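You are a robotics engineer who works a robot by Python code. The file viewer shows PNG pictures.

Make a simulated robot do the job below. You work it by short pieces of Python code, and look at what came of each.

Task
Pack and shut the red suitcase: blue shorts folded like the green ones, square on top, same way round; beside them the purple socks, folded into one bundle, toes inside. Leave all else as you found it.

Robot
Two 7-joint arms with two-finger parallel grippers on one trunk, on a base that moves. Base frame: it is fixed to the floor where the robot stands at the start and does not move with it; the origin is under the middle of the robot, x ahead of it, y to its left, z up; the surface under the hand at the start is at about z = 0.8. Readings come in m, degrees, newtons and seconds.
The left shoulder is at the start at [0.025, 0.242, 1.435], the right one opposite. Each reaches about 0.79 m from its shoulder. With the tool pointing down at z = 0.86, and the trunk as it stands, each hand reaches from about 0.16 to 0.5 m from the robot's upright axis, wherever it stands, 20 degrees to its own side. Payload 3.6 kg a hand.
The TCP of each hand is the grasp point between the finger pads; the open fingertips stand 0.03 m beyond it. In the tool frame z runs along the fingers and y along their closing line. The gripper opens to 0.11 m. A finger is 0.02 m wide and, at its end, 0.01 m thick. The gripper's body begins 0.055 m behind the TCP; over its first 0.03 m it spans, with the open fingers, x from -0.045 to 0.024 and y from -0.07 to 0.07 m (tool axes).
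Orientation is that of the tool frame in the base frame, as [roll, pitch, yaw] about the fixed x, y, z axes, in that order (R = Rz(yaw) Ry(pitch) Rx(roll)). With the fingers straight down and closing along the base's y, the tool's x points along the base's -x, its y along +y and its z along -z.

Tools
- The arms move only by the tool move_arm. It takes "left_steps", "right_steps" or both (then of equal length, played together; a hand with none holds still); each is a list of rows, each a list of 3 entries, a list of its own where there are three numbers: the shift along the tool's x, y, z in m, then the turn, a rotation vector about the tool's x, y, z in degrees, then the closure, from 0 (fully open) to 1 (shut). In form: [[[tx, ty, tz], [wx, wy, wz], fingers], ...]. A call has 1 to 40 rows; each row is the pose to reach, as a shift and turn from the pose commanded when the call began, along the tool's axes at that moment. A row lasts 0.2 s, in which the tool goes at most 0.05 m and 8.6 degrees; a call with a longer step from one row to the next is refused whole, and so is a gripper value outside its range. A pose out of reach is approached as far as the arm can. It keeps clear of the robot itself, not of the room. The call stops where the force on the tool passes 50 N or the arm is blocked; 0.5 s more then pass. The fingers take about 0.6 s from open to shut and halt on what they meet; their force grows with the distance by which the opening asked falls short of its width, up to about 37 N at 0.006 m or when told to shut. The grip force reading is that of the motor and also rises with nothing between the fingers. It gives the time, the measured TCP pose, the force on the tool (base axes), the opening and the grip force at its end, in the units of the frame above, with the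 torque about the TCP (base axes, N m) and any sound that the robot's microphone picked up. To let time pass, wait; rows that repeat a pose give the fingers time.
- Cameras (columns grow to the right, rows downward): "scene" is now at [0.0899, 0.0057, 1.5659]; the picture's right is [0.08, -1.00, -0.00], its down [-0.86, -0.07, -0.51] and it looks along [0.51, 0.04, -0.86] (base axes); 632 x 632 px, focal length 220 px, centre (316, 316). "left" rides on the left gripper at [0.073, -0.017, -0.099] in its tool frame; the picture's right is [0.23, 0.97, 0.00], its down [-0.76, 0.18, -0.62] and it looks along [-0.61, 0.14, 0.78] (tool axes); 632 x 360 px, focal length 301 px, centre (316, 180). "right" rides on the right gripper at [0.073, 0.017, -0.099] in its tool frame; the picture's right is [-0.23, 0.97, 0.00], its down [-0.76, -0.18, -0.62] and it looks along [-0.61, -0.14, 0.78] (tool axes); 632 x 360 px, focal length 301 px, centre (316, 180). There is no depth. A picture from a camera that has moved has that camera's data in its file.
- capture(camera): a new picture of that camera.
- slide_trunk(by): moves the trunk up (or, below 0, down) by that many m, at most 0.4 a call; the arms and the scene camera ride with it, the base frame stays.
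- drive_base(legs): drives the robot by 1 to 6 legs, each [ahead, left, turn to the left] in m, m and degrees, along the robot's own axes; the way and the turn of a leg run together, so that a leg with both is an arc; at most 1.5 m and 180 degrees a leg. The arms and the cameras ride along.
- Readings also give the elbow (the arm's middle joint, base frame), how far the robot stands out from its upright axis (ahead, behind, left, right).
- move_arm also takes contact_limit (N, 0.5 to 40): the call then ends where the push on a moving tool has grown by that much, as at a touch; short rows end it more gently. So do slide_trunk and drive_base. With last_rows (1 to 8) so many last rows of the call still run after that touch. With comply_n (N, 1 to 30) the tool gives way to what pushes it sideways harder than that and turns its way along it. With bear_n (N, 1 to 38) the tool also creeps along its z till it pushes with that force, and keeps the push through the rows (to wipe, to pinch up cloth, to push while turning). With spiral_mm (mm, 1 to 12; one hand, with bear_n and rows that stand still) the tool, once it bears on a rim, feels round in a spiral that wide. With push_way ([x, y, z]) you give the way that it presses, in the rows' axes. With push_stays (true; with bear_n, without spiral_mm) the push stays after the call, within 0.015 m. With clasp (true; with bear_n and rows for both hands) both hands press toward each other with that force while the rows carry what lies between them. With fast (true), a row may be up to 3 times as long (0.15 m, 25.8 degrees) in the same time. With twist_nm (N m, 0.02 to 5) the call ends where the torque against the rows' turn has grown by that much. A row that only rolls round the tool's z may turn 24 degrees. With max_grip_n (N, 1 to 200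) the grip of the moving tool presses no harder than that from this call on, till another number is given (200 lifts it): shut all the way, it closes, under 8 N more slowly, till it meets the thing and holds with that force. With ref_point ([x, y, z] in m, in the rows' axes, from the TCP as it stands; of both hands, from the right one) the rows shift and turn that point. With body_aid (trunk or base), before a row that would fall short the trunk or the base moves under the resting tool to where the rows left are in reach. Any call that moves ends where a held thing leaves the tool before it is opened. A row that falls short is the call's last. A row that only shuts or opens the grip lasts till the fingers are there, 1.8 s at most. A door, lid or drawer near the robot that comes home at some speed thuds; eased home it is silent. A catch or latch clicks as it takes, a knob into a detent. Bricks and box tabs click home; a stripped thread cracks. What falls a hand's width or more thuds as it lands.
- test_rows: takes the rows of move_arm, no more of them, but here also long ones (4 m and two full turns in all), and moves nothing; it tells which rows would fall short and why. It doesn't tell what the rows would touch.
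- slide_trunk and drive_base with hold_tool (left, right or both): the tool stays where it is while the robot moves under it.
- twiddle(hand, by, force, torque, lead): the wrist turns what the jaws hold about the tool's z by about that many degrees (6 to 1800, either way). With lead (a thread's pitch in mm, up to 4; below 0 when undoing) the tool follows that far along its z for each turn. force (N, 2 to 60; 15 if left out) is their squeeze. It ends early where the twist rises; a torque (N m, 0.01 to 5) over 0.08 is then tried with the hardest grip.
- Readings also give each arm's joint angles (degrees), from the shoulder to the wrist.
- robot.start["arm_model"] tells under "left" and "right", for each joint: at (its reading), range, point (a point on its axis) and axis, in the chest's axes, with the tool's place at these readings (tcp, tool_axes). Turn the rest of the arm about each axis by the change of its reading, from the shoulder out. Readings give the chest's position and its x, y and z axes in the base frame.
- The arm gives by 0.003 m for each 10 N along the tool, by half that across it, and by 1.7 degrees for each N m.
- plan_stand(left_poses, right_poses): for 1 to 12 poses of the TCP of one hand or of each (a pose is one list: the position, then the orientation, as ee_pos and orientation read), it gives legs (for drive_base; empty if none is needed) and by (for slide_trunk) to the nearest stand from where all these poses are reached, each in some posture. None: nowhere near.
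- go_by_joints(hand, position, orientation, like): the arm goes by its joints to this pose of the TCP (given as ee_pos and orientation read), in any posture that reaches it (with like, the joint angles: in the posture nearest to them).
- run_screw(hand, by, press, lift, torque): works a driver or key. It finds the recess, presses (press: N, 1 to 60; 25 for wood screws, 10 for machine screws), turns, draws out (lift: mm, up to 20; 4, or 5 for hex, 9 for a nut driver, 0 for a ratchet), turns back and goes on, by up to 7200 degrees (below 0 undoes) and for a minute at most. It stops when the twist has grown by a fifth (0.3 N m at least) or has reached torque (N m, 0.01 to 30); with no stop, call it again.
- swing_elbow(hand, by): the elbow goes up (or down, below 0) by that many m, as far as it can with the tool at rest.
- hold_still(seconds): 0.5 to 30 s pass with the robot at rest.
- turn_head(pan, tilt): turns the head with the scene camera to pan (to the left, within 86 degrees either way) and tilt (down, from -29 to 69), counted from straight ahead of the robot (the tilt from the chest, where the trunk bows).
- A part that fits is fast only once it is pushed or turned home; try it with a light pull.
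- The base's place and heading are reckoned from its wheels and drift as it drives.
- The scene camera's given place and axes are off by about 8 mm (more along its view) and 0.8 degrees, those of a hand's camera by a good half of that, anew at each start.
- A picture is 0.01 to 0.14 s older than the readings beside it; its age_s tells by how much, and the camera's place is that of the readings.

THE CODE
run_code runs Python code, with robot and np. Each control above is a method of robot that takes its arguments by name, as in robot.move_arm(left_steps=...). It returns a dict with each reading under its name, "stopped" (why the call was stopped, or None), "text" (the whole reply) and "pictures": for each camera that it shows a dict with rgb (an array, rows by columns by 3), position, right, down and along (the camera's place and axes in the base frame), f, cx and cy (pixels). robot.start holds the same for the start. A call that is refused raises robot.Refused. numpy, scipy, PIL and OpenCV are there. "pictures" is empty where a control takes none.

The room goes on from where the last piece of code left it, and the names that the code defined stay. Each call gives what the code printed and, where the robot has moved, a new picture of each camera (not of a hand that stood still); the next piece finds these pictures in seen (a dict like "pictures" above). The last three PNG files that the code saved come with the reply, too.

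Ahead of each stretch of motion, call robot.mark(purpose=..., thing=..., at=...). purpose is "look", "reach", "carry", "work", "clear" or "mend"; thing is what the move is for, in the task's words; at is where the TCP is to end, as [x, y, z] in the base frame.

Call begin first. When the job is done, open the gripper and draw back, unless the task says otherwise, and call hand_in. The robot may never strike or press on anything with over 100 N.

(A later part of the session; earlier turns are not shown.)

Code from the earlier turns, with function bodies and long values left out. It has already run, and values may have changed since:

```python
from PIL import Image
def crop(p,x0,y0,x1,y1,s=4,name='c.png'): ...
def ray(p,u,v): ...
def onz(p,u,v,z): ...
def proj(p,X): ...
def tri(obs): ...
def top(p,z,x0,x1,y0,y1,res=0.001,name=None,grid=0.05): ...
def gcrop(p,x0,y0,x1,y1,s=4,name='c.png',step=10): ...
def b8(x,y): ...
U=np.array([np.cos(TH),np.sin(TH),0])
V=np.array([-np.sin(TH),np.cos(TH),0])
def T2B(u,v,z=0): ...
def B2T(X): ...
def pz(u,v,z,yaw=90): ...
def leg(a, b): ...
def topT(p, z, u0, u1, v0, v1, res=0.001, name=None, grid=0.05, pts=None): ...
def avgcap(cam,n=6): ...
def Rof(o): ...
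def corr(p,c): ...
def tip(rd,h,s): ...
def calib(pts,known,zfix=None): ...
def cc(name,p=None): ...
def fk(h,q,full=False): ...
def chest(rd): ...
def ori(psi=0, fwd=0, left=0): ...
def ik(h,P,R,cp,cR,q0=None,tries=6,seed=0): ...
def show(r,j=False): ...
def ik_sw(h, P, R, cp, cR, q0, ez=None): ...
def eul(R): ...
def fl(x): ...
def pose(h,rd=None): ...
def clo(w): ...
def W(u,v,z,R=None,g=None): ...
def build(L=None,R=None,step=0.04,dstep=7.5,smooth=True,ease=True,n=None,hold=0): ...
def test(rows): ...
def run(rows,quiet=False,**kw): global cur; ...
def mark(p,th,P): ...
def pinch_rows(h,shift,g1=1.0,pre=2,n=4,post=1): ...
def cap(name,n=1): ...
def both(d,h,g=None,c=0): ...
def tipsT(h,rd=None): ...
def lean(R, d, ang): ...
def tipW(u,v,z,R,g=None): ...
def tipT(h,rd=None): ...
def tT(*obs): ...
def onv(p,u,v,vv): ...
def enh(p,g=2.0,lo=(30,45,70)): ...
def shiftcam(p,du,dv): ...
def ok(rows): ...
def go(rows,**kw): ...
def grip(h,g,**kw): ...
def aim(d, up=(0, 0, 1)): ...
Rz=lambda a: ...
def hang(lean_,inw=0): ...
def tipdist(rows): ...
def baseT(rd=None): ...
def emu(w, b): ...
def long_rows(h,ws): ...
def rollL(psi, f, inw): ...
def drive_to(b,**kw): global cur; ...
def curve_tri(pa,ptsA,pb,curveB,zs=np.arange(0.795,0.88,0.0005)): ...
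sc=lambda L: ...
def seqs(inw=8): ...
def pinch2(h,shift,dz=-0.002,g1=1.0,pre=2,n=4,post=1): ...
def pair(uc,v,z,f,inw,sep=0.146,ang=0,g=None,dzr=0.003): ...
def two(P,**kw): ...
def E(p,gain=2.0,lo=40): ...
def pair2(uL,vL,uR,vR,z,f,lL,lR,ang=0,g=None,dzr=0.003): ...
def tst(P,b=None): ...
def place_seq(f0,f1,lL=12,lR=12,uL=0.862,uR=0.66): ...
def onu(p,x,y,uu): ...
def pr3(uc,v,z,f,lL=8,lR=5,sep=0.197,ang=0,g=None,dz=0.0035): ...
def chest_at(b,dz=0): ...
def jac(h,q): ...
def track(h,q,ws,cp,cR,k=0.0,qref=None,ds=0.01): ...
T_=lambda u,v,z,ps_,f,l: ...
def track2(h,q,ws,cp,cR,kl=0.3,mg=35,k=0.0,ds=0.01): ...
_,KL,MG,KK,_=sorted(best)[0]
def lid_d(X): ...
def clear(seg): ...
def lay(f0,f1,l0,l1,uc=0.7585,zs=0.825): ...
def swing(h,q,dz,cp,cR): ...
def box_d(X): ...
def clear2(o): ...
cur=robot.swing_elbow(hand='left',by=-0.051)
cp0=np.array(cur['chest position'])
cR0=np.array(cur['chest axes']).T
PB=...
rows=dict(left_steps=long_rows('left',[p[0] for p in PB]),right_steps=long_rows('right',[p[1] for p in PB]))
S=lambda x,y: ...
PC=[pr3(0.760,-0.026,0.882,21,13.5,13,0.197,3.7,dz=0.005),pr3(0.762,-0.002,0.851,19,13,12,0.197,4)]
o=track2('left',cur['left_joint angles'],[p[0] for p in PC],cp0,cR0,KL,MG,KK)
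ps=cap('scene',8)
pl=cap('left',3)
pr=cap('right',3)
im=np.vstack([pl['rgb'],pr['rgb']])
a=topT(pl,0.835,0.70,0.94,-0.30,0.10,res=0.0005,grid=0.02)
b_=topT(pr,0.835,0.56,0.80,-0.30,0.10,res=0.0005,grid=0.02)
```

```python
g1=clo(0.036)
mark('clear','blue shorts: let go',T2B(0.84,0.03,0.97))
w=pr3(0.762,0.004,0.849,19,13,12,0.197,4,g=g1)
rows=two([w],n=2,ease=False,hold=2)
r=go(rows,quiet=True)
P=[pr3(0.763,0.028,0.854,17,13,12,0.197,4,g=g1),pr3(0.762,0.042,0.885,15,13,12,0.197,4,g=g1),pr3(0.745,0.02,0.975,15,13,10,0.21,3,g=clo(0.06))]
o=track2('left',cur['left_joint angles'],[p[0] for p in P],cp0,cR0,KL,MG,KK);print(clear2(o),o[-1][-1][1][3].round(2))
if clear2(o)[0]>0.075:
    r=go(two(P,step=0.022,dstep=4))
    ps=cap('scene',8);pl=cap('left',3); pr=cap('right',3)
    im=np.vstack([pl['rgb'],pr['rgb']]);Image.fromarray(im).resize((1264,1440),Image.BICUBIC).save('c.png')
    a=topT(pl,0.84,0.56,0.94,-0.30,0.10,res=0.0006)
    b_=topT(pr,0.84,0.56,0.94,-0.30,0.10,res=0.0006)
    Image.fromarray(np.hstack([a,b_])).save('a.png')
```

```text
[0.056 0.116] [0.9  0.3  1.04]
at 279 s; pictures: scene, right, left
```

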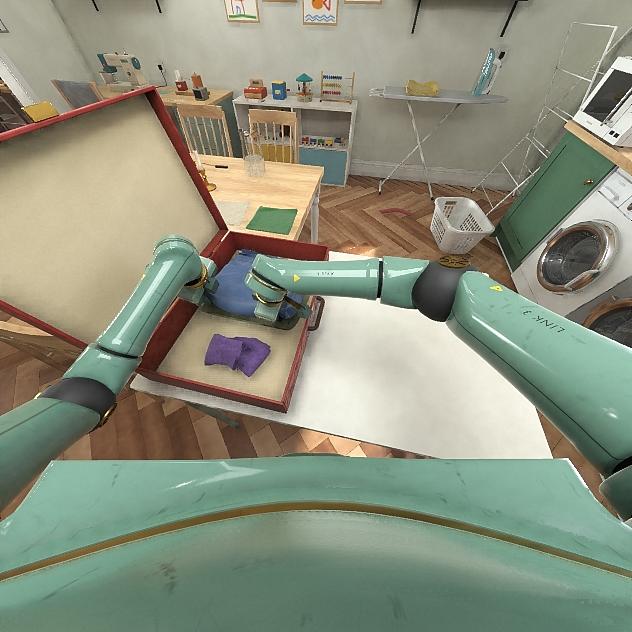

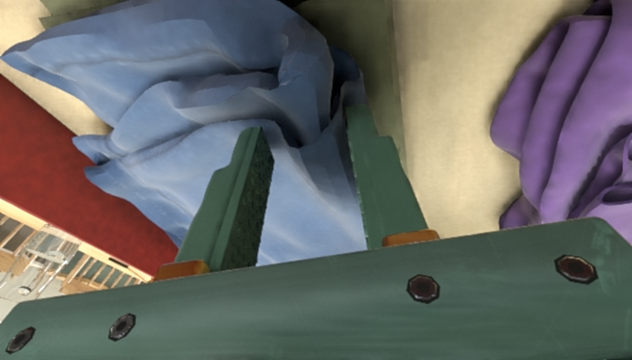

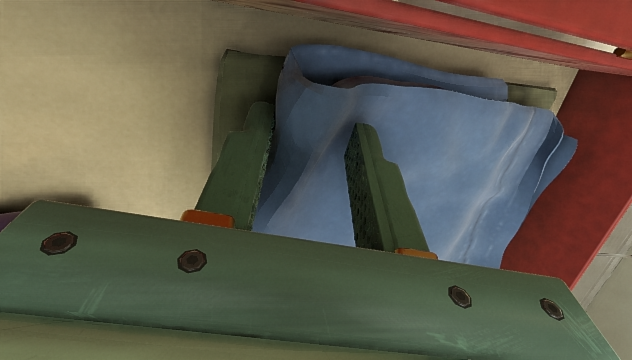

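```python
def lift_opt(f1,f2,uc,v,z,l=13):
    return [pr3(0.763,0.026,0.855,f1,13,12,0.197,4,g=g1),pr3(0.76,0.036,0.887,(f1+f2)/2,13,12,0.197,4,g=g1),pr3(uc,v,z,f2,l,10,0.21,3,g=clo(0.06))]
for prm in [(20,26,0.745,-0.02,0.97),(20,30,0.73,-0.04,0.97),(21,26,0.72,-0.02,0.96),(21,30,0.745,-0.06,0.97),(20,25,0.745,-0.06,0.97)]:
    P=lift_opt(*prm)
    o=track2('left',cur['left_joint angles'],[p[0] for p in P],cp0,cR0,KL,MG,KK);print(prm,clear2(o),o[-1][-1][1][3].round(2),o[-1][-1][0].round(0),tst(P)[:120])
```

```text
(20, 26, 0.745, -0.02, 0.97) [0.084 0.116] [0.86 0.3  1.01] [  43.   25.  -20.  104.   69. -133.  -34.] every row is in reach
(20, 30, 0.73, -0.04, 0.97) [0.085 0.116] [0.86 0.3  1.  ] [  44.   24.  -22.  103.   62. -125.  -37.] every row is in reach
(21, 26, 0.72, -0.02, 0.96) [0.085 0.116] [0.85 0.3  1.  ] [  42.   22.  -22.  105.   67. -134.  -32.] every row is in reach
(21, 30, 0.745, -0.06, 0.97) [0.083 0.116] [0.86 0.29 1.01] [  47.   24.  -23.   97.   60. -120.  -42.] every row is in reach
(20, 25, 0.745, -0.06, 0.97) [0.084 0.116] [0.85 0.27 1.02] [  50.   22.  -23.   93.   64. -127.  -40.] every row is in reach
at 279 s; pictures: scene
```

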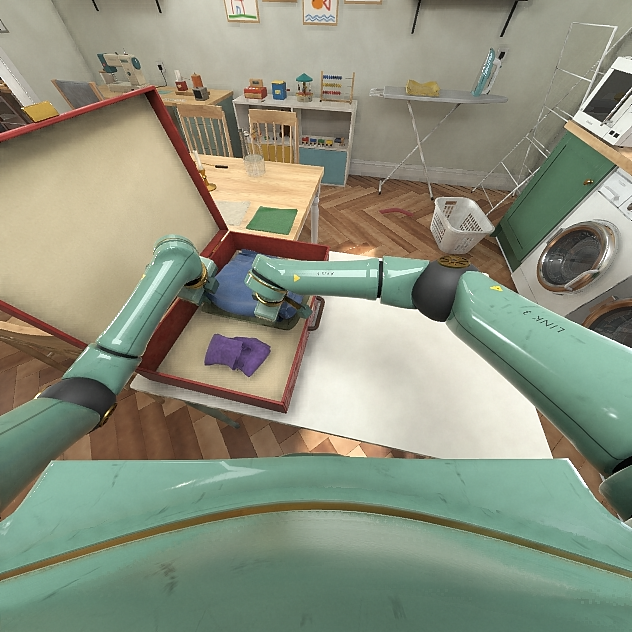

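```python
P=lift_opt(20,26,0.745,-0.02,0.97)
P[-1]=(P[-1][0],tipW(0.54,-0.01,0.985,ori(-272,16,8),clo(0.06)))
P.insert(2,(tipW(0.855,0.01,0.93,ori(-93.5,24.5,13),g1),tipW(0.635,0.03,0.945,ori(-273,19,11),g1)))
o=track2('left',cur['left_joint angles'],[p[0] for p in P],cp0,cR0,KL,MG,KK);print(clear2(o))
r=go(two(P,step=0.024,dstep=4))
ps=cap('scene',10);pl=cap('left',3); pr=cap('right',3)
im=np.vstack([pl['rgb'],pr['rgb']]);Image.fromarray(im).resize((1264,1440),Image.BICUBIC).save('c.png')
a=topT(pl,0.84,0.56,0.94,-0.30,0.24,res=0.0007)
b_=topT(E(ps,1.6,10),0.84,0.56,0.94,-0.30,0.24,res=0.0007)
Image.fromarray(np.hstack([a,b_])).save('a.png')
gcrop(E(ps,1.8,5),180,230,340,390,7,'b.png')
```

```text
[0.083 0.116]
left [ 0.8432 -0.0126  0.9969] z [ 0.22 -0.43 -0.88] y [-0.1  -0.9   0.42] F [-0.3, 0.2, 0.0] w 0.0604 gf 0.1 elbow [0.87 0.31 1.01] 
right [ 0.5358 -0.0011  1.0139] z [ 0.14 -0.28 -0.95] y [ 0.05  0.96 -0.27] F [0.2, -0.5, 0.0] w 0.0608 gf 0.1 elbow [0.22 0.07 1.19] 
clock 282.3 stopped None base [0.458 0.485] -78.8 chest [0.466 0.443 1.222] out [0.62, 0.29, 0.44, 0.37]
["left joints allow a turn about the tool's z of: [140.0, -200.0]", "right joints allow a turn about the tool's z of: [30.0, -350.0]"]
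at 282 s; pictures: scene, right, left, c.png, a.png, b.png
```

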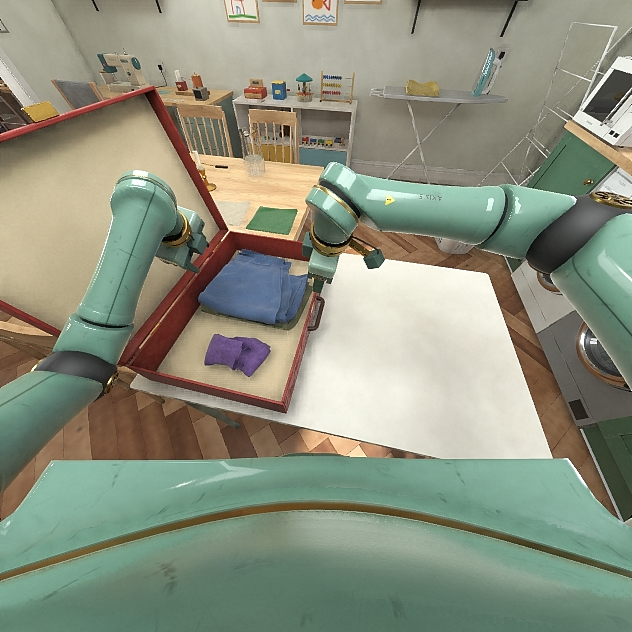

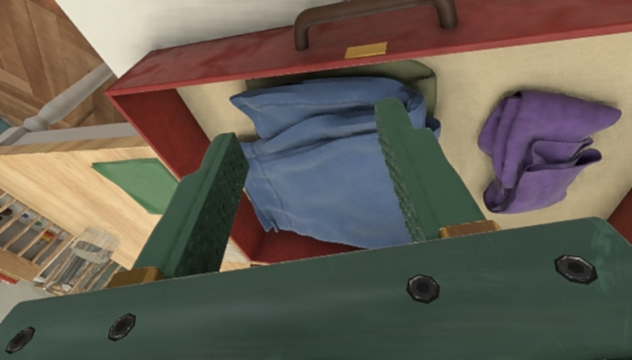

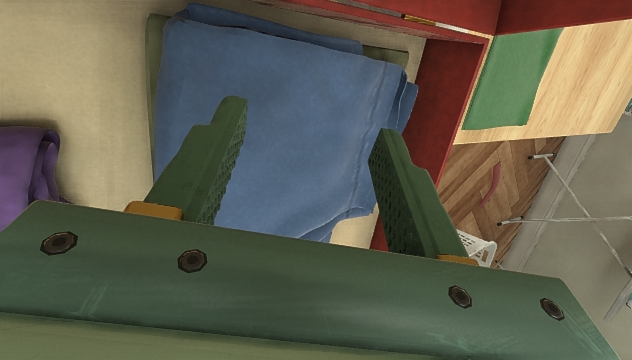

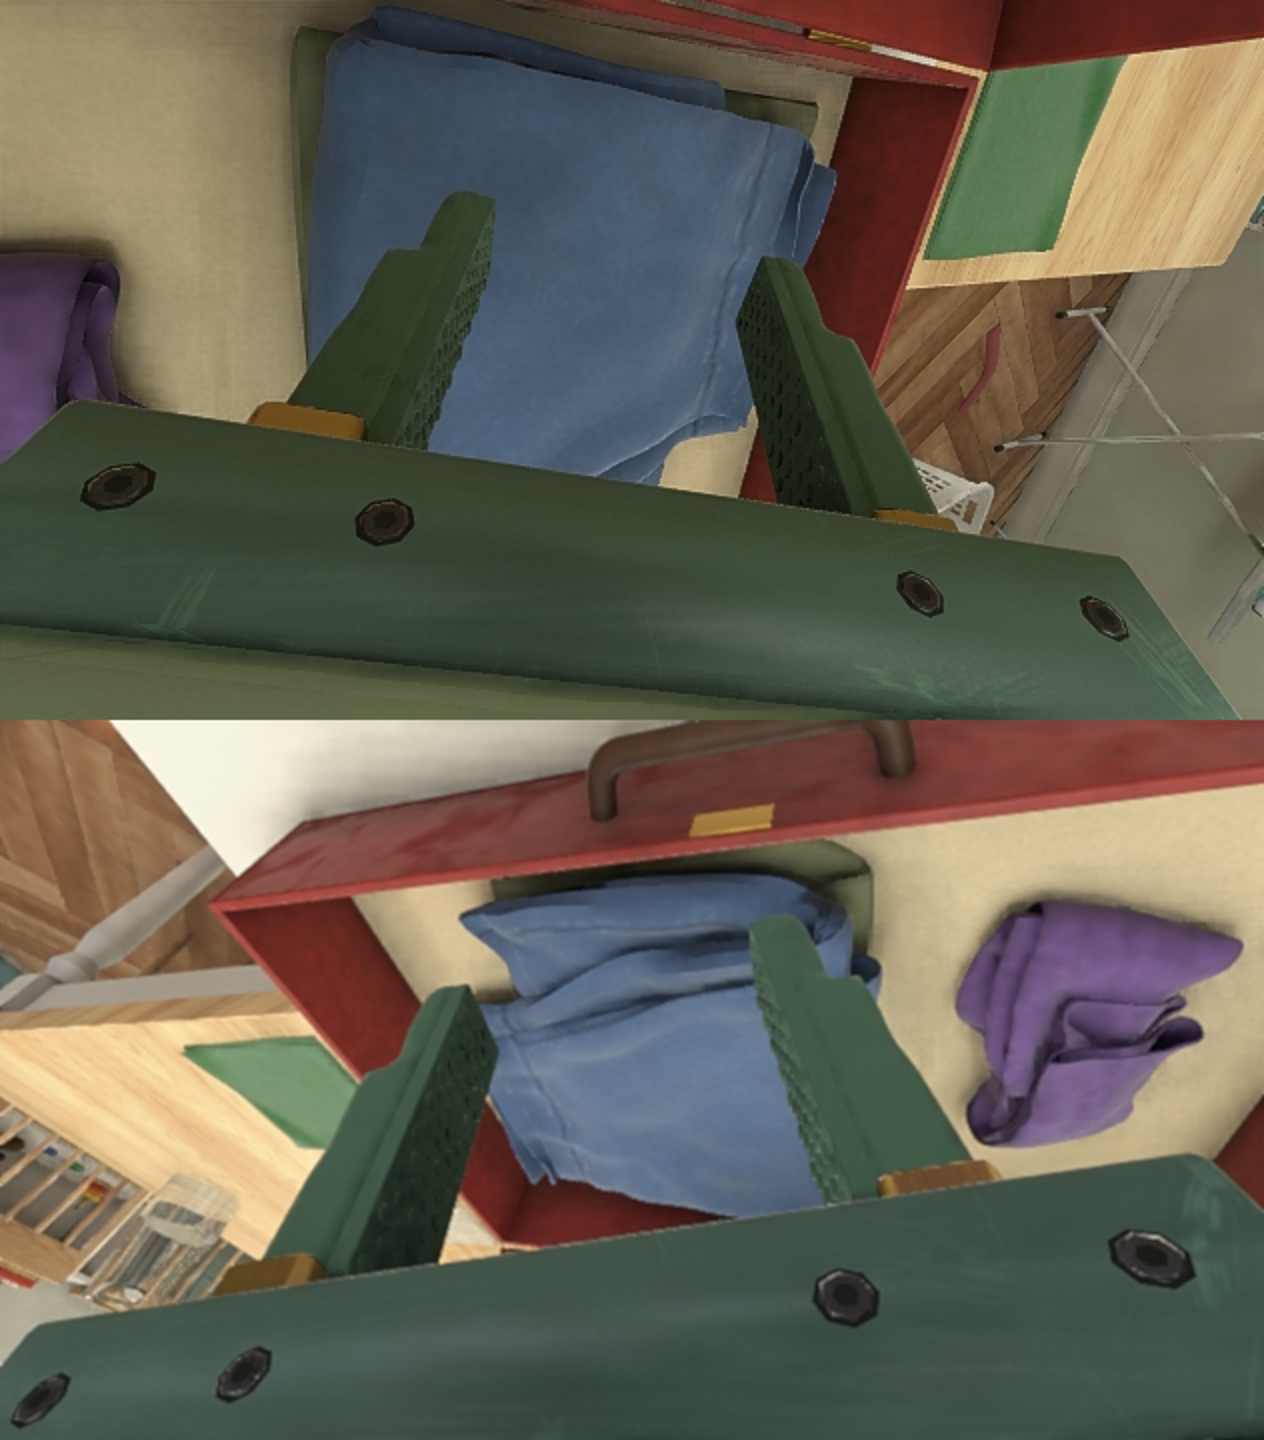

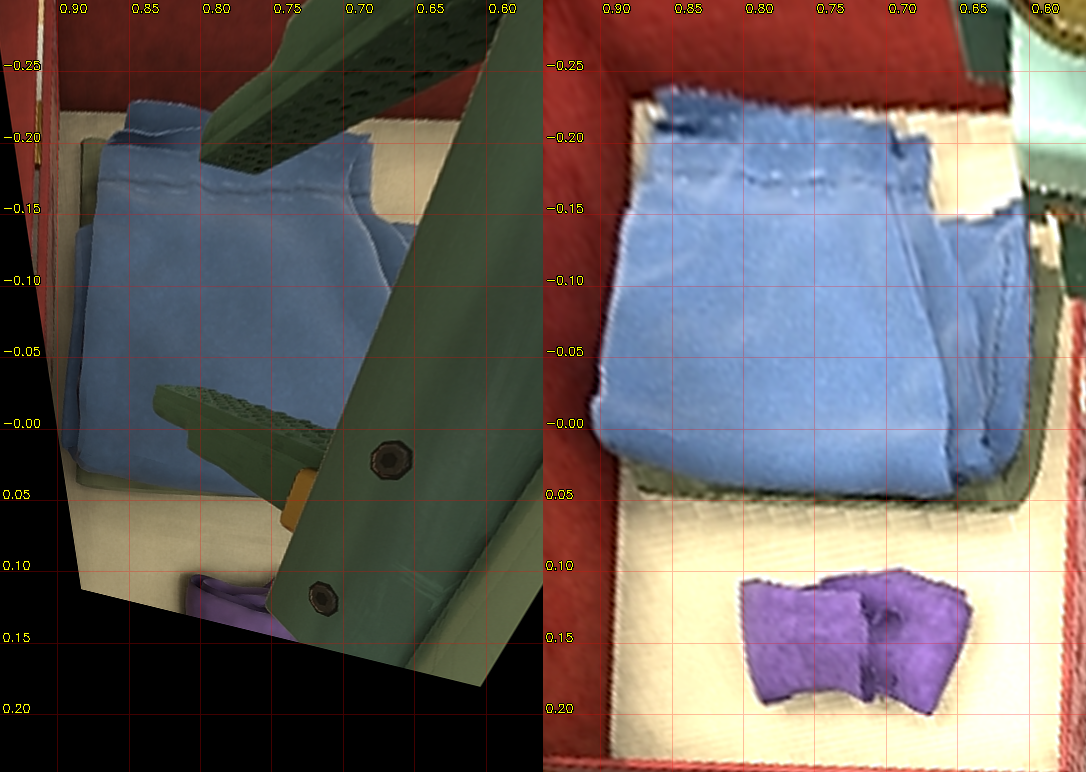

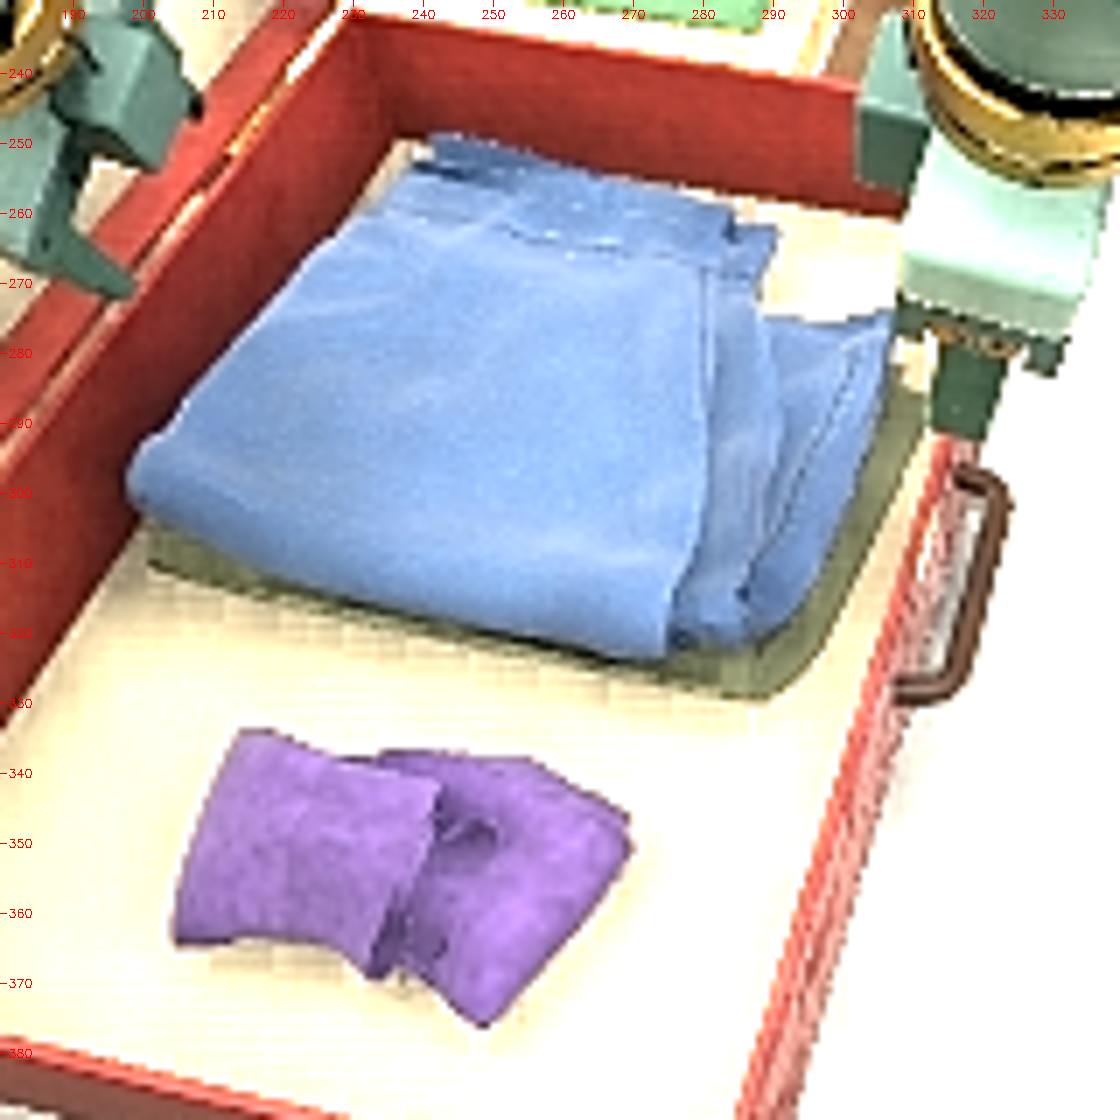

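```python
pr=cap('right',8);pl=cap('left',6)
gcrop(E(pr,2.0,5),460,70,632,230,6,'a.png')
gcrop(E(ps,1.5,0),0,70,240,380,4,'b.png')
print('left top corner',tT((ps,199,299),(pl,166,22)))
```

```text
left top corner (array([0.881, 0.026, 0.864]), np.float64(6.9))
at 282 s; pictures: a.png, b.png
```

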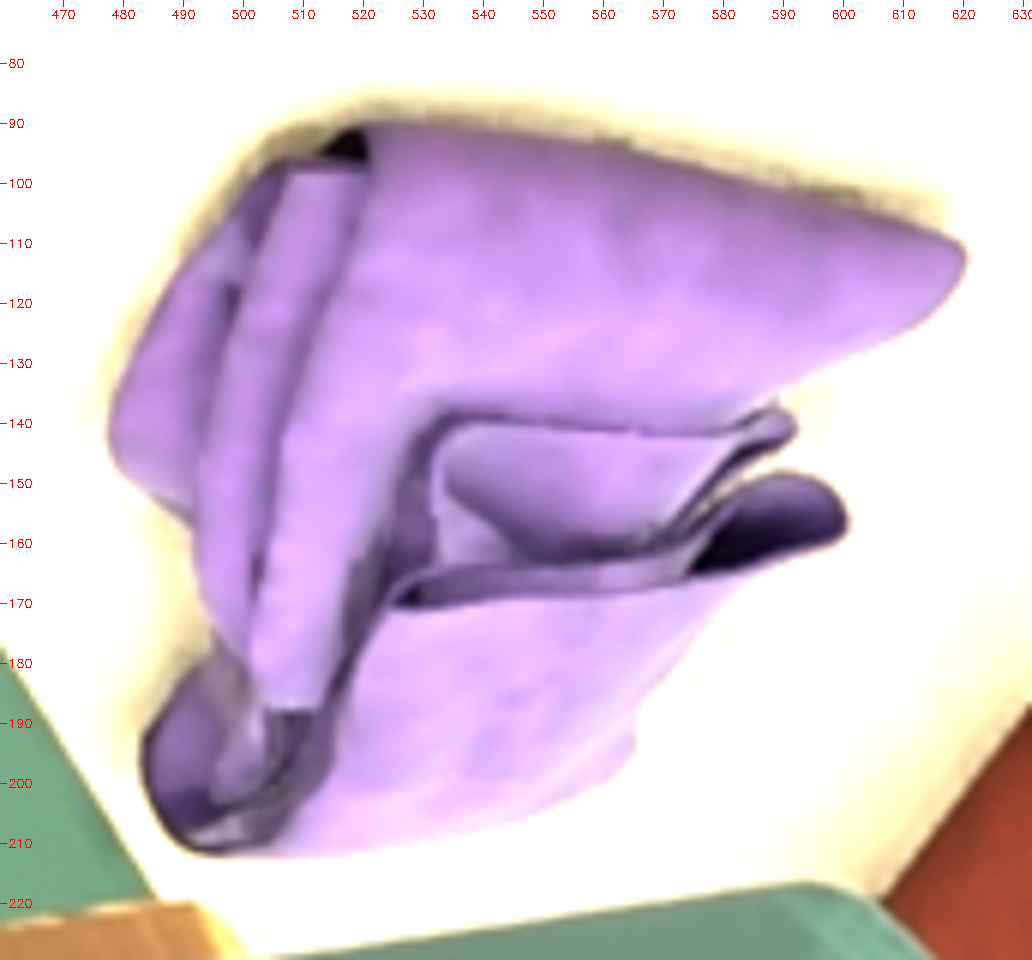

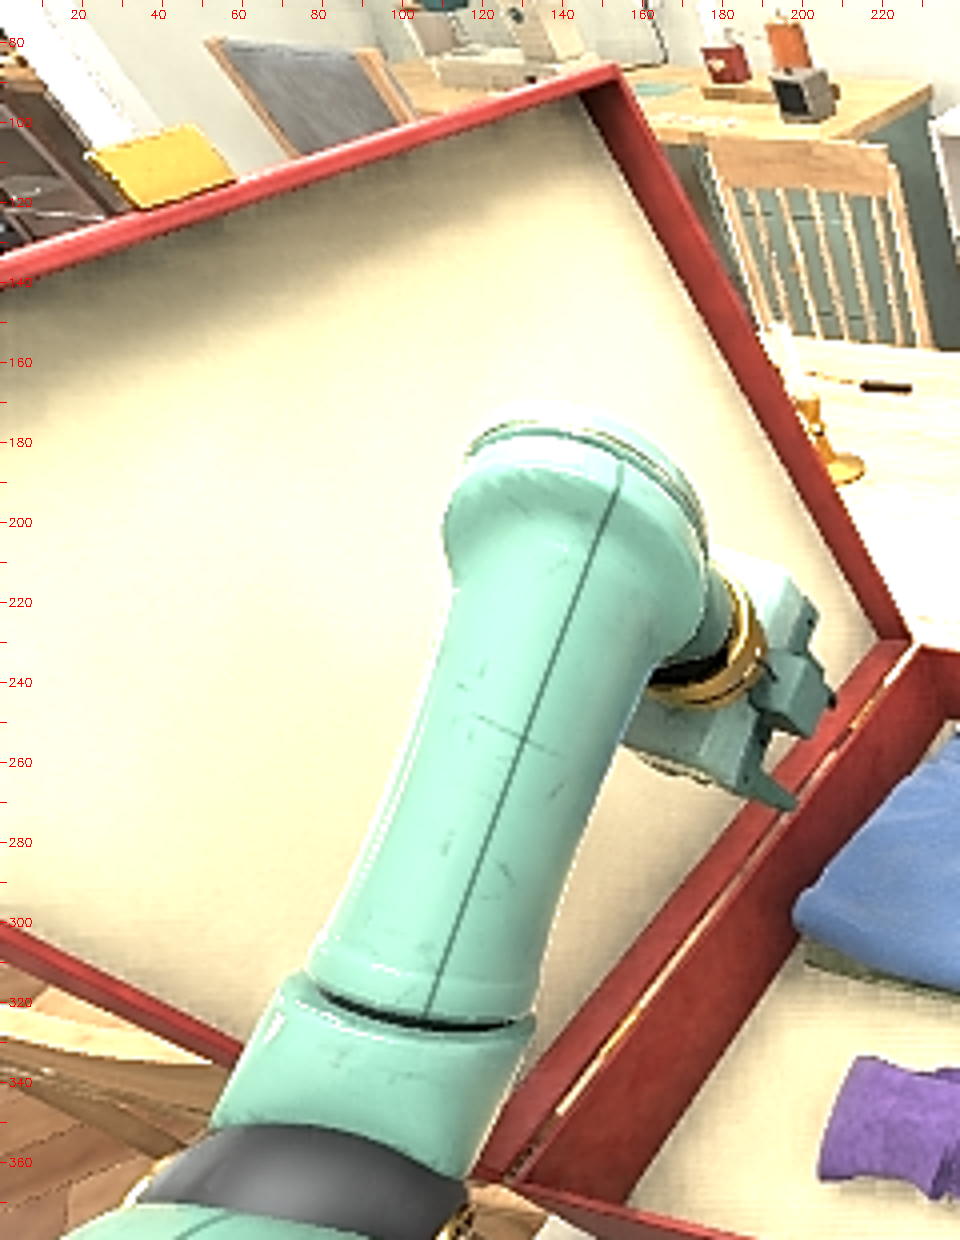

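```python
im=[]
for (x0,y0) in ((215,215),(310,232),(265,385),(105,345),(135,75)):
    gcrop(E(ps,1.4,0),x0,y0,x0+36,y0+36,10,'t.png',step=5);im.append(np.array(Image.open('t.png')))
im.append(im[-1]*0)
Image.fromarray(np.vstack([np.hstack(im[:3]),np.hstack(im[3:])])).save('a.png')
gcrop(E(pl,1.6,0),380,0,540,100,6,'b.png')
gcrop(E(pr,1.6,0),90,0,460,120,3,'c.png')
import os;os.remove('t.png')
```

```text
at 282 s; pictures: a.png, b.png, c.png
```

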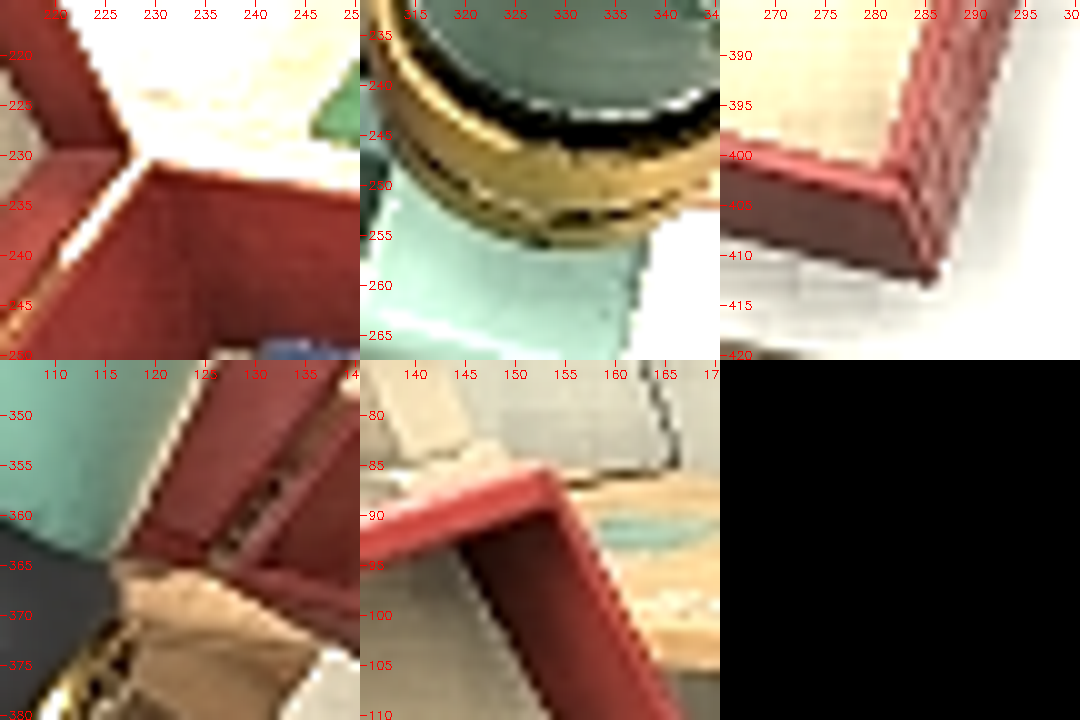

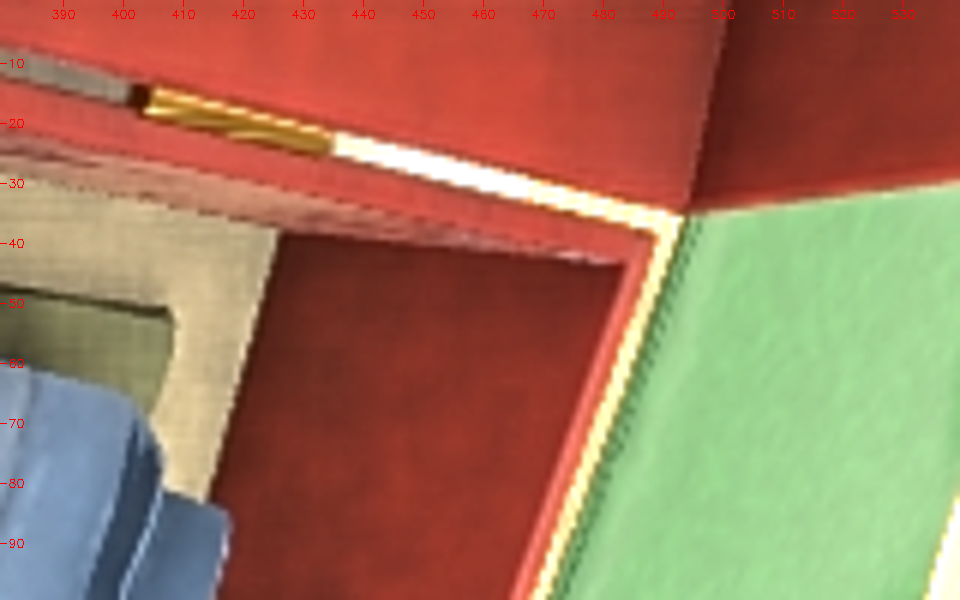

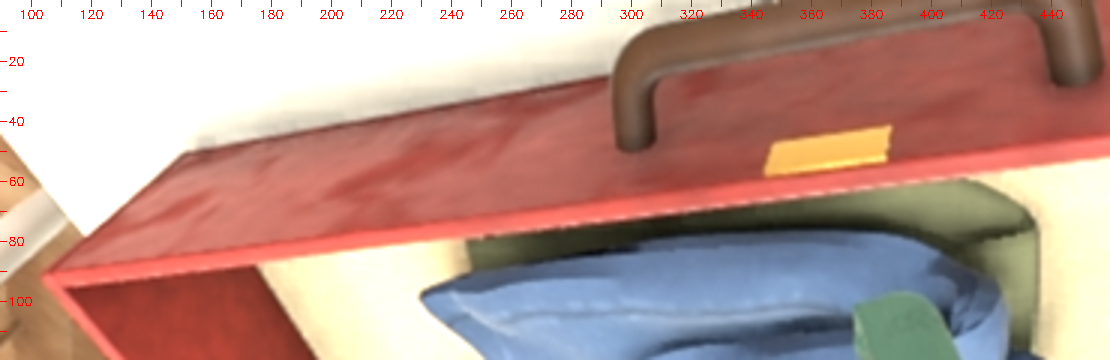

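```python
print('far-left rim',tT((ps,229,230.5),(pl,489,38)))
print('hinge far knuckle end',tT((ps,221,241),(pl,435,24)))
for nm,x,y in (('near-right',283.5,404),('near-left',125.5,366),('far-left',229,230.5),('lid near bottom outer',115.5,364.5)):
    print(nm,B2T(onz(ps,x,y,0.885)).round(3))
print('near-right foot',B2T(onz(ps,286,413,0.801)).round(3))
print('far-right',B2T(onz(pr,104,91,0.885)).round(3),B2T(onz(pr,151,51,0.801)).round(3),'catch',B2T(onz(pr,365,56,0.88)).round(3))
print('lid far top',[onv(ps,153.5,85.5,vv) for vv in (-0.255,-0.265,-0.275)],[onv(ps,154.5,89.5,vv) for vv in (-0.265,)],[onv(ps,145,93,vv) for vv in (-0.26,)])
for nm,x,y in (('tab bl',35,121.5),('tab br',58,114),('tab tl',21,106),('tab tr',47,100.5),('edge',0,138)):
    print(nm,[onu(ps,x,y,uu) for uu in (0.95,0.97,0.99)])
gcrop(E(ps,1.3,0),0,80,100,150,10,'a.png')
```

```text
far-left rim (array([ 0.906, -0.266,  0.884]), np.float64(2.7))
hinge far knuckle end (array([ 0.909, -0.2  ,  0.88 ]), np.float64(10.2))
near-right [0.564 0.254 0.885]
near-left [0.929 0.243 0.885]
far-left [ 0.907 -0.269  0.885]
lid near bottom outer [0.952 0.244 0.885]
near-right foot [0.567 0.255 0.801]
far-right [ 0.55  -0.26   0.885] [ 0.551 -0.262  0.801] catch [0.559 0.001 0.88 ]
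lid far top [array([ 0.955, -0.255,  1.241]), array([ 0.963, -0.265,  1.239]), array([ 0.971, -0.275,  1.237])] [array([ 0.965, -0.265,  1.232])] [array([ 0.989, -0.26 ,  1.227])]
tab bl [array([0.95 , 0.024, 1.249]), array([0.97 , 0.01 , 1.244]), array([ 0.99 , -0.003,  1.24 ])]
tab br [array([ 0.95 , -0.014,  1.248]), array([ 0.97 , -0.029,  1.244]), array([ 0.99 , -0.045,  1.239])]
tab tl [array([0.95 , 0.026, 1.266]), array([0.97 , 0.012, 1.262]), array([ 9.900e-01, -1.000e-03,  1.258e+00])]
tab tr [array([ 0.95 , -0.012,  1.264]), array([ 0.97 , -0.027,  1.26 ]), array([ 0.99 , -0.043,  1.256])]
edge [array([0.95 , 0.078, 1.246]), array([0.97 , 0.067, 1.241]), array([0.99 , 0.055, 1.236])]
at 282 s; pictures: a.png
```

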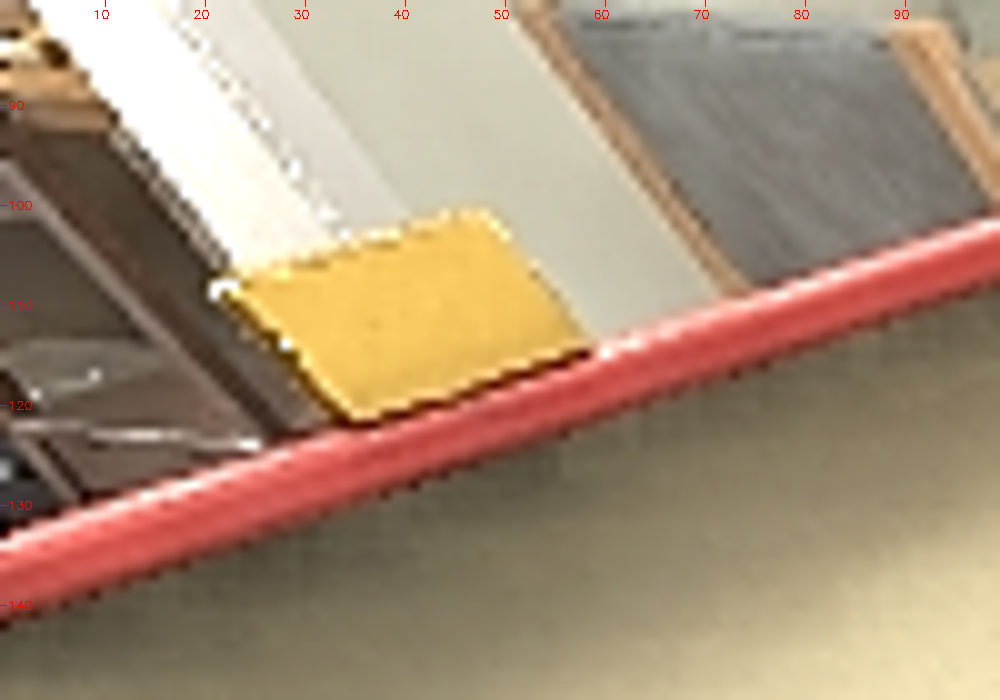

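```python
ROT=np.radians(2.1);HT=np.array([0.920,-0.012,0.886])
def dT(x): return U*x[0]+V*x[1]+np.array([0,0,x[2]])
def lidax(th):
    t=np.radians(th);e0=np.array([-np.cos(ROT),np.sin(ROT),0]);ez=np.array([0,0,1.]);a=np.array([np.sin(ROT),np.cos(ROT),0])
    return np.cos(t)*e0+np.sin(t)*ez,-np.sin(t)*e0+np.cos(t)*ez,a
def lidW(th,r,d,phi,cam='near',s=0,g=None,lag=0):
    e,n,a=lidax(th);T=HT+r*e+d*n+s*a
    e2,n2,_=lidax(th+lag);p=np.radians(phi)
    z=dT(-e2*np.cos(p)-a*np.sin(p));x=dT(a*np.cos(p)-e2*np.sin(p))*(1 if cam=='near' else -1)
    R=np.stack([x,np.cross(z,x),z],1);return tipW(*T,R,g)
for cam in ('near','far'):
  for phi in (20,35,45):
    arc=[lidW(th,0.369,0.005,phi,cam) for th in (98.7,85,70,55,40,25,12,0)]
    ps0=-45 if cam=='near' else -135
    app=[T_(0.83,-0.06,1.12,-93+(ps0+93)*0.6,35,10),T_(0.86,-0.02,1.29,ps0*0.4 if cam=='near' else -165,phi,0),lidW(98.7,0.41,0.005,phi,cam)]
    t=robot.test_rows(left_steps=long_rows('left',app+arc))['text']
    o=track2('left',cur['left_joint angles'],app+arc,cp0,cR0,KL,MG,KK)
    print(cam,phi,t[:200]);print('   ',[tuple(clear2([s])) for s in o[:4]].__repr__().replace('np.float64',''),[s[-1][1][3].round(2).tolist() for s in o][::2],o[3][-1][0].round(0),o[-1][-1][0].round(0))
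```

```text
near 20 left hand would fall short: row 8, 9, 10, 11 (row 8: the arm would meet the other arm; short by 0.049 m and 7.0 degrees; no clear posture reaches the last pose from here; it does with the base 0.0 m a
    [((0.073), (0.135)), ((0.03), (0.206)), ((0.076), (0.396)), ((0.061), (0.393))] [[0.87, 0.24, 1.08], [0.93, 0.28, 1.33], [0.95, 0.29, 1.3], [0.85, 0.22, 1.35], [0.63, 0.17, 1.29], [0.55, 0.25, 1.06]] [ 113.   47.  -65.   52.  137. -135.   47.] [  59.  -35. -122.   23.   85. -162.  108.]
near 35 left hand would fall short: row 8, 9, 10, 11 (row 8: the arm would meet the other arm; short by 0.049 m and 7.0 degrees; the last pose is in reach with the trunk moved by -0.05 m; with body_aid the ro
    [((0.073), (0.135)), ((0.021), (0.204)), ((0.026), (0.363)), ((0.021), (0.344))] [[0.87, 0.24, 1.08], [0.97, 0.3, 1.25], [0.97, 0.3, 1.23], [0.88, 0.22, 1.3], [0.66, 0.17, 1.29], [0.58, 0.22, 1.08]] [  90.   51.  -31.   73.  121. -131.   51.] [  69.  -31. -141.   46.  103. -159.  118.]
near 45 left hand would fall short: row 8, 9, 10, 11 (row 8: the arm would meet the other arm; short by 0.016 m and 2.0 degrees; another posture of the arm reaches the last pose; with body_aid the robot looks
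    [((0.073), (0.135)), ((0.02), (0.203)), ((0.01), (0.32)), ((0.006), (0.298))] [[0.87, 0.24, 1.08], [0.97, 0.3, 1.21], [0.97, 0.3, 1.18], [0.9, 0.23, 1.25], [0.68, 0.17, 1.29], [0.6, 0.2, 1.1]] [  76.   48.  -12.   84.  111. -127.   49.] [  75.  -26. -142.   62.  100. -159.  123.]
far 20 left hand would fall short: row 8, 9, 10, 11 (row 8: the arm would meet the other arm; short by 0.049 m and 8.0 degrees; no clear posture reaches the last pose from here; it does with the base 0.0 m a
    [((0.062), (0.136)), ((0.032), (0.213)), ((0.065), (0.392)), ((0.052), (0.389))] [[0.88, 0.25, 1.09], [0.93, 0.27, 1.32], [0.95, 0.29, 1.29], [0.85, 0.22, 1.35], [0.63, 0.17, 1.29], [0.59, 0.22, 1.06]] [ 110.   46.  -59.   52.  136. -139. -130.] [  64.  -25. -114.   56.   32. -121. -110.]
far 35 left hand would fall short: row 8, 9, 10, 11 (row 8: the arm would meet the other arm; short by 0.049 m and 8.0 degrees; the last pose is in reach with the trunk moved by -0.05 m; with body_aid the ro
    [((0.062), (0.136)), ((0.023), (0.211)), ((0.018), (0.353)), ((0.009), (0.333))] [[0.88, 0.25, 1.09], [0.96, 0.29, 1.25], [0.96, 0.29, 1.22], [0.88, 0.22, 1.3], [0.66, 0.17, 1.29], [0.58, 0.22, 1.08]] [  88.   48.  -24.   73.  120. -137. -126.] [  69.  -31. -141.   46.  103. -159.  -62.]
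far 45 left hand would fall short: row 8, 9, 10, 11 (row 8: the arm would meet the other arm; short by 0.01 m and 1.0 degrees; another posture of the arm reaches the last pose; with body_aid the robot looks 
    [((0.062), (0.136)), ((0.021), (0.21)), ((0.0), (0.308)), ((0.0), (0.282))] [[0.88, 0.25, 1.09], [0.96, 0.28, 1.2], [0.95, 0.28, 1.16], [0.9, 0.23, 1.25], [0.68, 0.17, 1.29], [0.6, 0.2, 1.1]] [  75.   43.   -4.   84.  111. -137. -128.] [  75.  -26. -142.   62.  100. -159.  -57.]
at 282 s; pictures: scene
```

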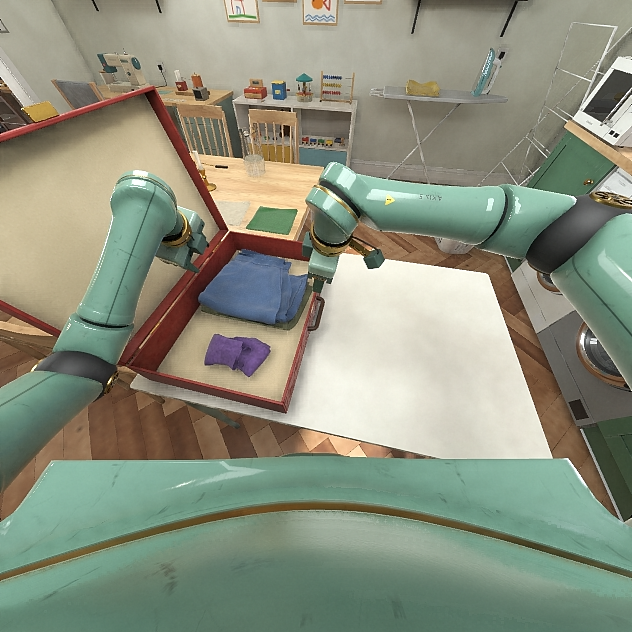

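```python
def lid_d(X,th=98.7):
    e,n,a=lidax(th);D=X-HT;s=D@e;d=D@n;w=D@a
    return np.sqrt(np.maximum(0,np.maximum(-s,s-0.365))**2+np.maximum(0,np.abs(w)-0.258)**2+np.maximum(0,np.maximum(-d,d-0.035))**2)
def clr(seg,th=98.7):
    m=9
    for q,pt,err in seg:
        t=np.linspace(0,1,12)[:,None];X=np.vstack([pt[1]*(1-t)+pt[3]*t,pt[3]*(1-t)+pt[5]*t]);m=min(m,lid_d(X,th).min())
    return float(round(m,3))
def unemu(w,b):
    b0=baseT();Rr=Rz(b[2]-b0[2]);P,R,g=w
    return (T2B(b[0],b[1],0)+Rr@(P-T2B(b0[0],b0[1],0)),Rr@R,g)
THS=(98.7,85,70,55,40,25,12,0)
for b in [(0.40,0.49,11),(0.36,0.49,11),(0.36,0.52,15),(0.32,0.50,11)]:
  cp,cR=chest_at(b)
  for cam,phi in (('near',30),('near',40),('far',30),('far',40)):
    arc=[lidW(th,0.369,0.005,phi,cam,lag=6*(1-th/49)) for th in THS]
    ps0=-45 if cam=='near' else -135
    app=[T_(0.80,-0.03,1.14,ps0,32,10),T_(0.88,0.0,1.295,-15 if cam=='near' else -165,phi,0),lidW(98.7,0.41,0.005,phi,cam,lag=-6)]
    rest=[tipW(b[0]-0.28,0.08,1.0,ori(-262,10,8))]*len(app+arc)
    t=robot.test_rows(left_steps=long_rows('left',[emu(w,b) for w in app+arc]),right_steps=long_rows('right',[emu(w,b) for w in rest]))['text']
    o=track2('left',cur['left_joint angles'],app+arc,cp,cR,KL,MG,KK)
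    print(b,cam,phi,t[:130]);print('   ',[clr(s) for s in o[:4]],[clr(s[-1:],th) for s,th in zip(o[3:],THS)],o[3][-1][0].round(0),o[-1][-1][0].round(0),o[-1][-1][1][3].round(2))
```

```text
(0.4, 0.49, 11) near 30 every row is in reach
    [0.098, 0.088, 0.098, 0.077] [0.077, 0.038, 0.052, 0.1, 0.143, 0.157, 0.151, 0.133] [ 100.   48.  -39.   56.  115. -133.   37.] [  79.  -23. -140.   60.  111. -156.  126.] [0.56 0.19 1.11]
(0.4, 0.49, 11) near 40 every row is in reach
    [0.098, 0.087, 0.075, 0.054] [0.054, 0.013, 0.021, 0.071, 0.115, 0.137, 0.134, 0.118] [  86.   48.  -18.   69.  107. -130.   36.] [  81.  -19. -140.   72.  103. -155.  128.] [0.58 0.18 1.12]
(0.4, 0.49, 11) far 30 every row is in reach
    [0.101, 0.089, 0.096, 0.077] [0.077, 0.028, 0.048, 0.099, 0.143, 0.157, 0.151, 0.133] [  98.   46.  -32.   56.  113. -138. -141.] [  79.  -23. -140.   60.  111. -156.  -54.] [0.56 0.19 1.11]
(0.4, 0.49, 11) far 40 every row is in reach
    [0.101, 0.087, 0.077, 0.058] [0.058, 0.005, 0.017, 0.071, 0.115, 0.137, 0.134, 0.118] [  84.   45.  -11.   69.  105. -136. -142.] [  81.  -19. -140.   72.  103. -155.  -52.] [0.58 0.18 1.12]
(0.36, 0.49, 11) near 30 every row is in reach
    [0.135, 0.123, 0.131, 0.117] [0.117, 0.043, 0.032, 0.086, 0.134, 0.156, 0.154, 0.14] [ 105.   44.  -35.   40.  106. -131.   24.] [  82.  -17. -141.   68.  111. -155.  129.] [0.55 0.18 1.12]
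(0.36, 0.49, 11) near 40 every row is in reach
    [0.135, 0.118, 0.109, 0.084] [0.084, 0.029, 0.005, 0.046, 0.098, 0.133, 0.137, 0.124] [  90.   47.  -16.   57.  101. -129.   26.] [  84.  -13. -141.   79.  102. -154.  131.] [0.57 0.18 1.13]
(0.36, 0.49, 11) far 30 every row is in reach
    [0.137, 0.124, 0.131, 0.118] [0.118, 0.039, 0.028, 0.085, 0.133, 0.156, 0.154, 0.14] [ 103.   42.  -25.   40.  100. -136. -155.] [  82.  -17. -141.   68.  111. -155.  -51.] [0.55 0.18 1.12]
(0.36, 0.49, 11) far 40 every row is in reach
    [0.137, 0.12, 0.111, 0.087] [0.087, 0.033, 0.0, 0.045, 0.098, 0.133, 0.137, 0.124] [  89.   44.   -9.   57.   98. -134. -153.] [  84.  -13. -141.   79.  102. -154.  -49.] [0.57 0.18 1.13]
(0.36, 0.52, 15) near 30 left hand would fall short: row 3, 4 (row 3: the arm is stretched; short by 0.04 m and 5.0 degrees; another posture of the arm rea
    [0.184, 0.157, 0.166, 0.168] [0.172, 0.194, 0.194, 0.195, 0.195, 0.194, 0.194, 0.167] [ 119.   26.  -29.    3.   75. -110.   -4.] [  72.  -37.    5.  -31.  -74. -112.   88.] [0.49 0.24 1.14]
(0.36, 0.52, 15) near 40 every row is in reach
    [0.184, 0.146, 0.139, 0.113] [0.113, 0.055, 0.007, 0.01, 0.059, 0.102, 0.117, 0.108] [  99.   33.  -13.   38.   83. -120.   12.] [  76.  -13. -130.   67.   75. -145.  107.] [0.59 0.23 1.1 ]
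(0.36, 0.52, 15) far 30 left hand would fall short: row 3, 4 (row 3: the arm is stretched; short by 0.04 m and 5.0 degrees; another posture of the arm rea
    [0.173, 0.157, 0.167, 0.164] [0.172, 0.194, 0.194, 0.195, 0.195, 0.193, 0.167, 0.14] [ 124.   27.   -2.   -7.   42. -102. -188.] [  69.  -29.   35.  -31.  -99. -123.  -92.] [0.54 0.24 1.11]
(0.36, 0.52, 15) far 40 left hand would fall short: row 3 (row 3: joint 7 at its end (1 is at the shoulder); short by 0.005 m and 1.0 degrees; another pos
    [0.173, 0.148, 0.14, 0.113] [0.113, 0.054, 0.006, 0.01, 0.059, 0.102, 0.117, 0.108] [  99.   33.  -13.   38.   83. -120. -168.] [  76.  -13. -130.   67.   75. -145.  -73.] [0.59 0.23 1.1 ]
(0.32, 0.5, 11) near 30 left hand would fall short: row 3, 4 (row 3: the arm is stretched; short by 0.04 m and 5.0 degrees; another posture of the arm rea
    [0.183, 0.164, 0.174, 0.11] [0.11, 0.077, 0.026, 0.053, 0.114, 0.148, 0.154, 0.141] [  74.   40.   20.   84.   88. -174.   40.] [  83.  -11. -139.   72.  104. -152.  126.] [0.55 0.19 1.12]
(0.32, 0.5, 11) near 40 left hand would fall short: row 3 (row 3: the arm is stretched; short by 0.005 m and 1.0 degrees; another posture of the arm reach
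    [0.183, 0.154, 0.15, 0.167] [0.167, 0.172, 0.172, 0.173, 0.173, 0.172, 0.172, 0.172] [128.  34. -27. -13.  69. -96. -22.] [  28.  -53. -133.  -60.    8.  -53.   60.] [0.32 0.39 1.05]
(0.32, 0.5, 11) far 30 left hand would fall short: row 3, 4 (row 3: joint 7 at its end (1 is at the shoulder); short by 0.038 m and 5.0 degrees; another 
    [0.181, 0.165, 0.1, 0.15] [0.188, 0.192, 0.194, 0.195, 0.195, 0.194, 0.177, 0.15] [ 137.   35.   19.  -30.   18.  -93. -193.] [  76.  -20.   33.  -50.  -89. -130.  -76.] [0.53 0.18 1.14]
(0.32, 0.5, 11) far 40 left hand would fall short: row 3 (row 3: joint 7 at its end (1 is at the shoulder); short by 0.011 m and 2.0 degrees; another pos
    [0.181, 0.157, 0.151, 0.167] [0.167, 0.172, 0.172, 0.173, 0.173, 0.172, 0.164, 0.138] [ 129.   34.  -24.  -13.   66.  -95. -202.] [  79.  -18.   29.  -60.  -97. -125.  -73.] [0.55 0.18 1.15]
at 282 s; pictures: scene
```

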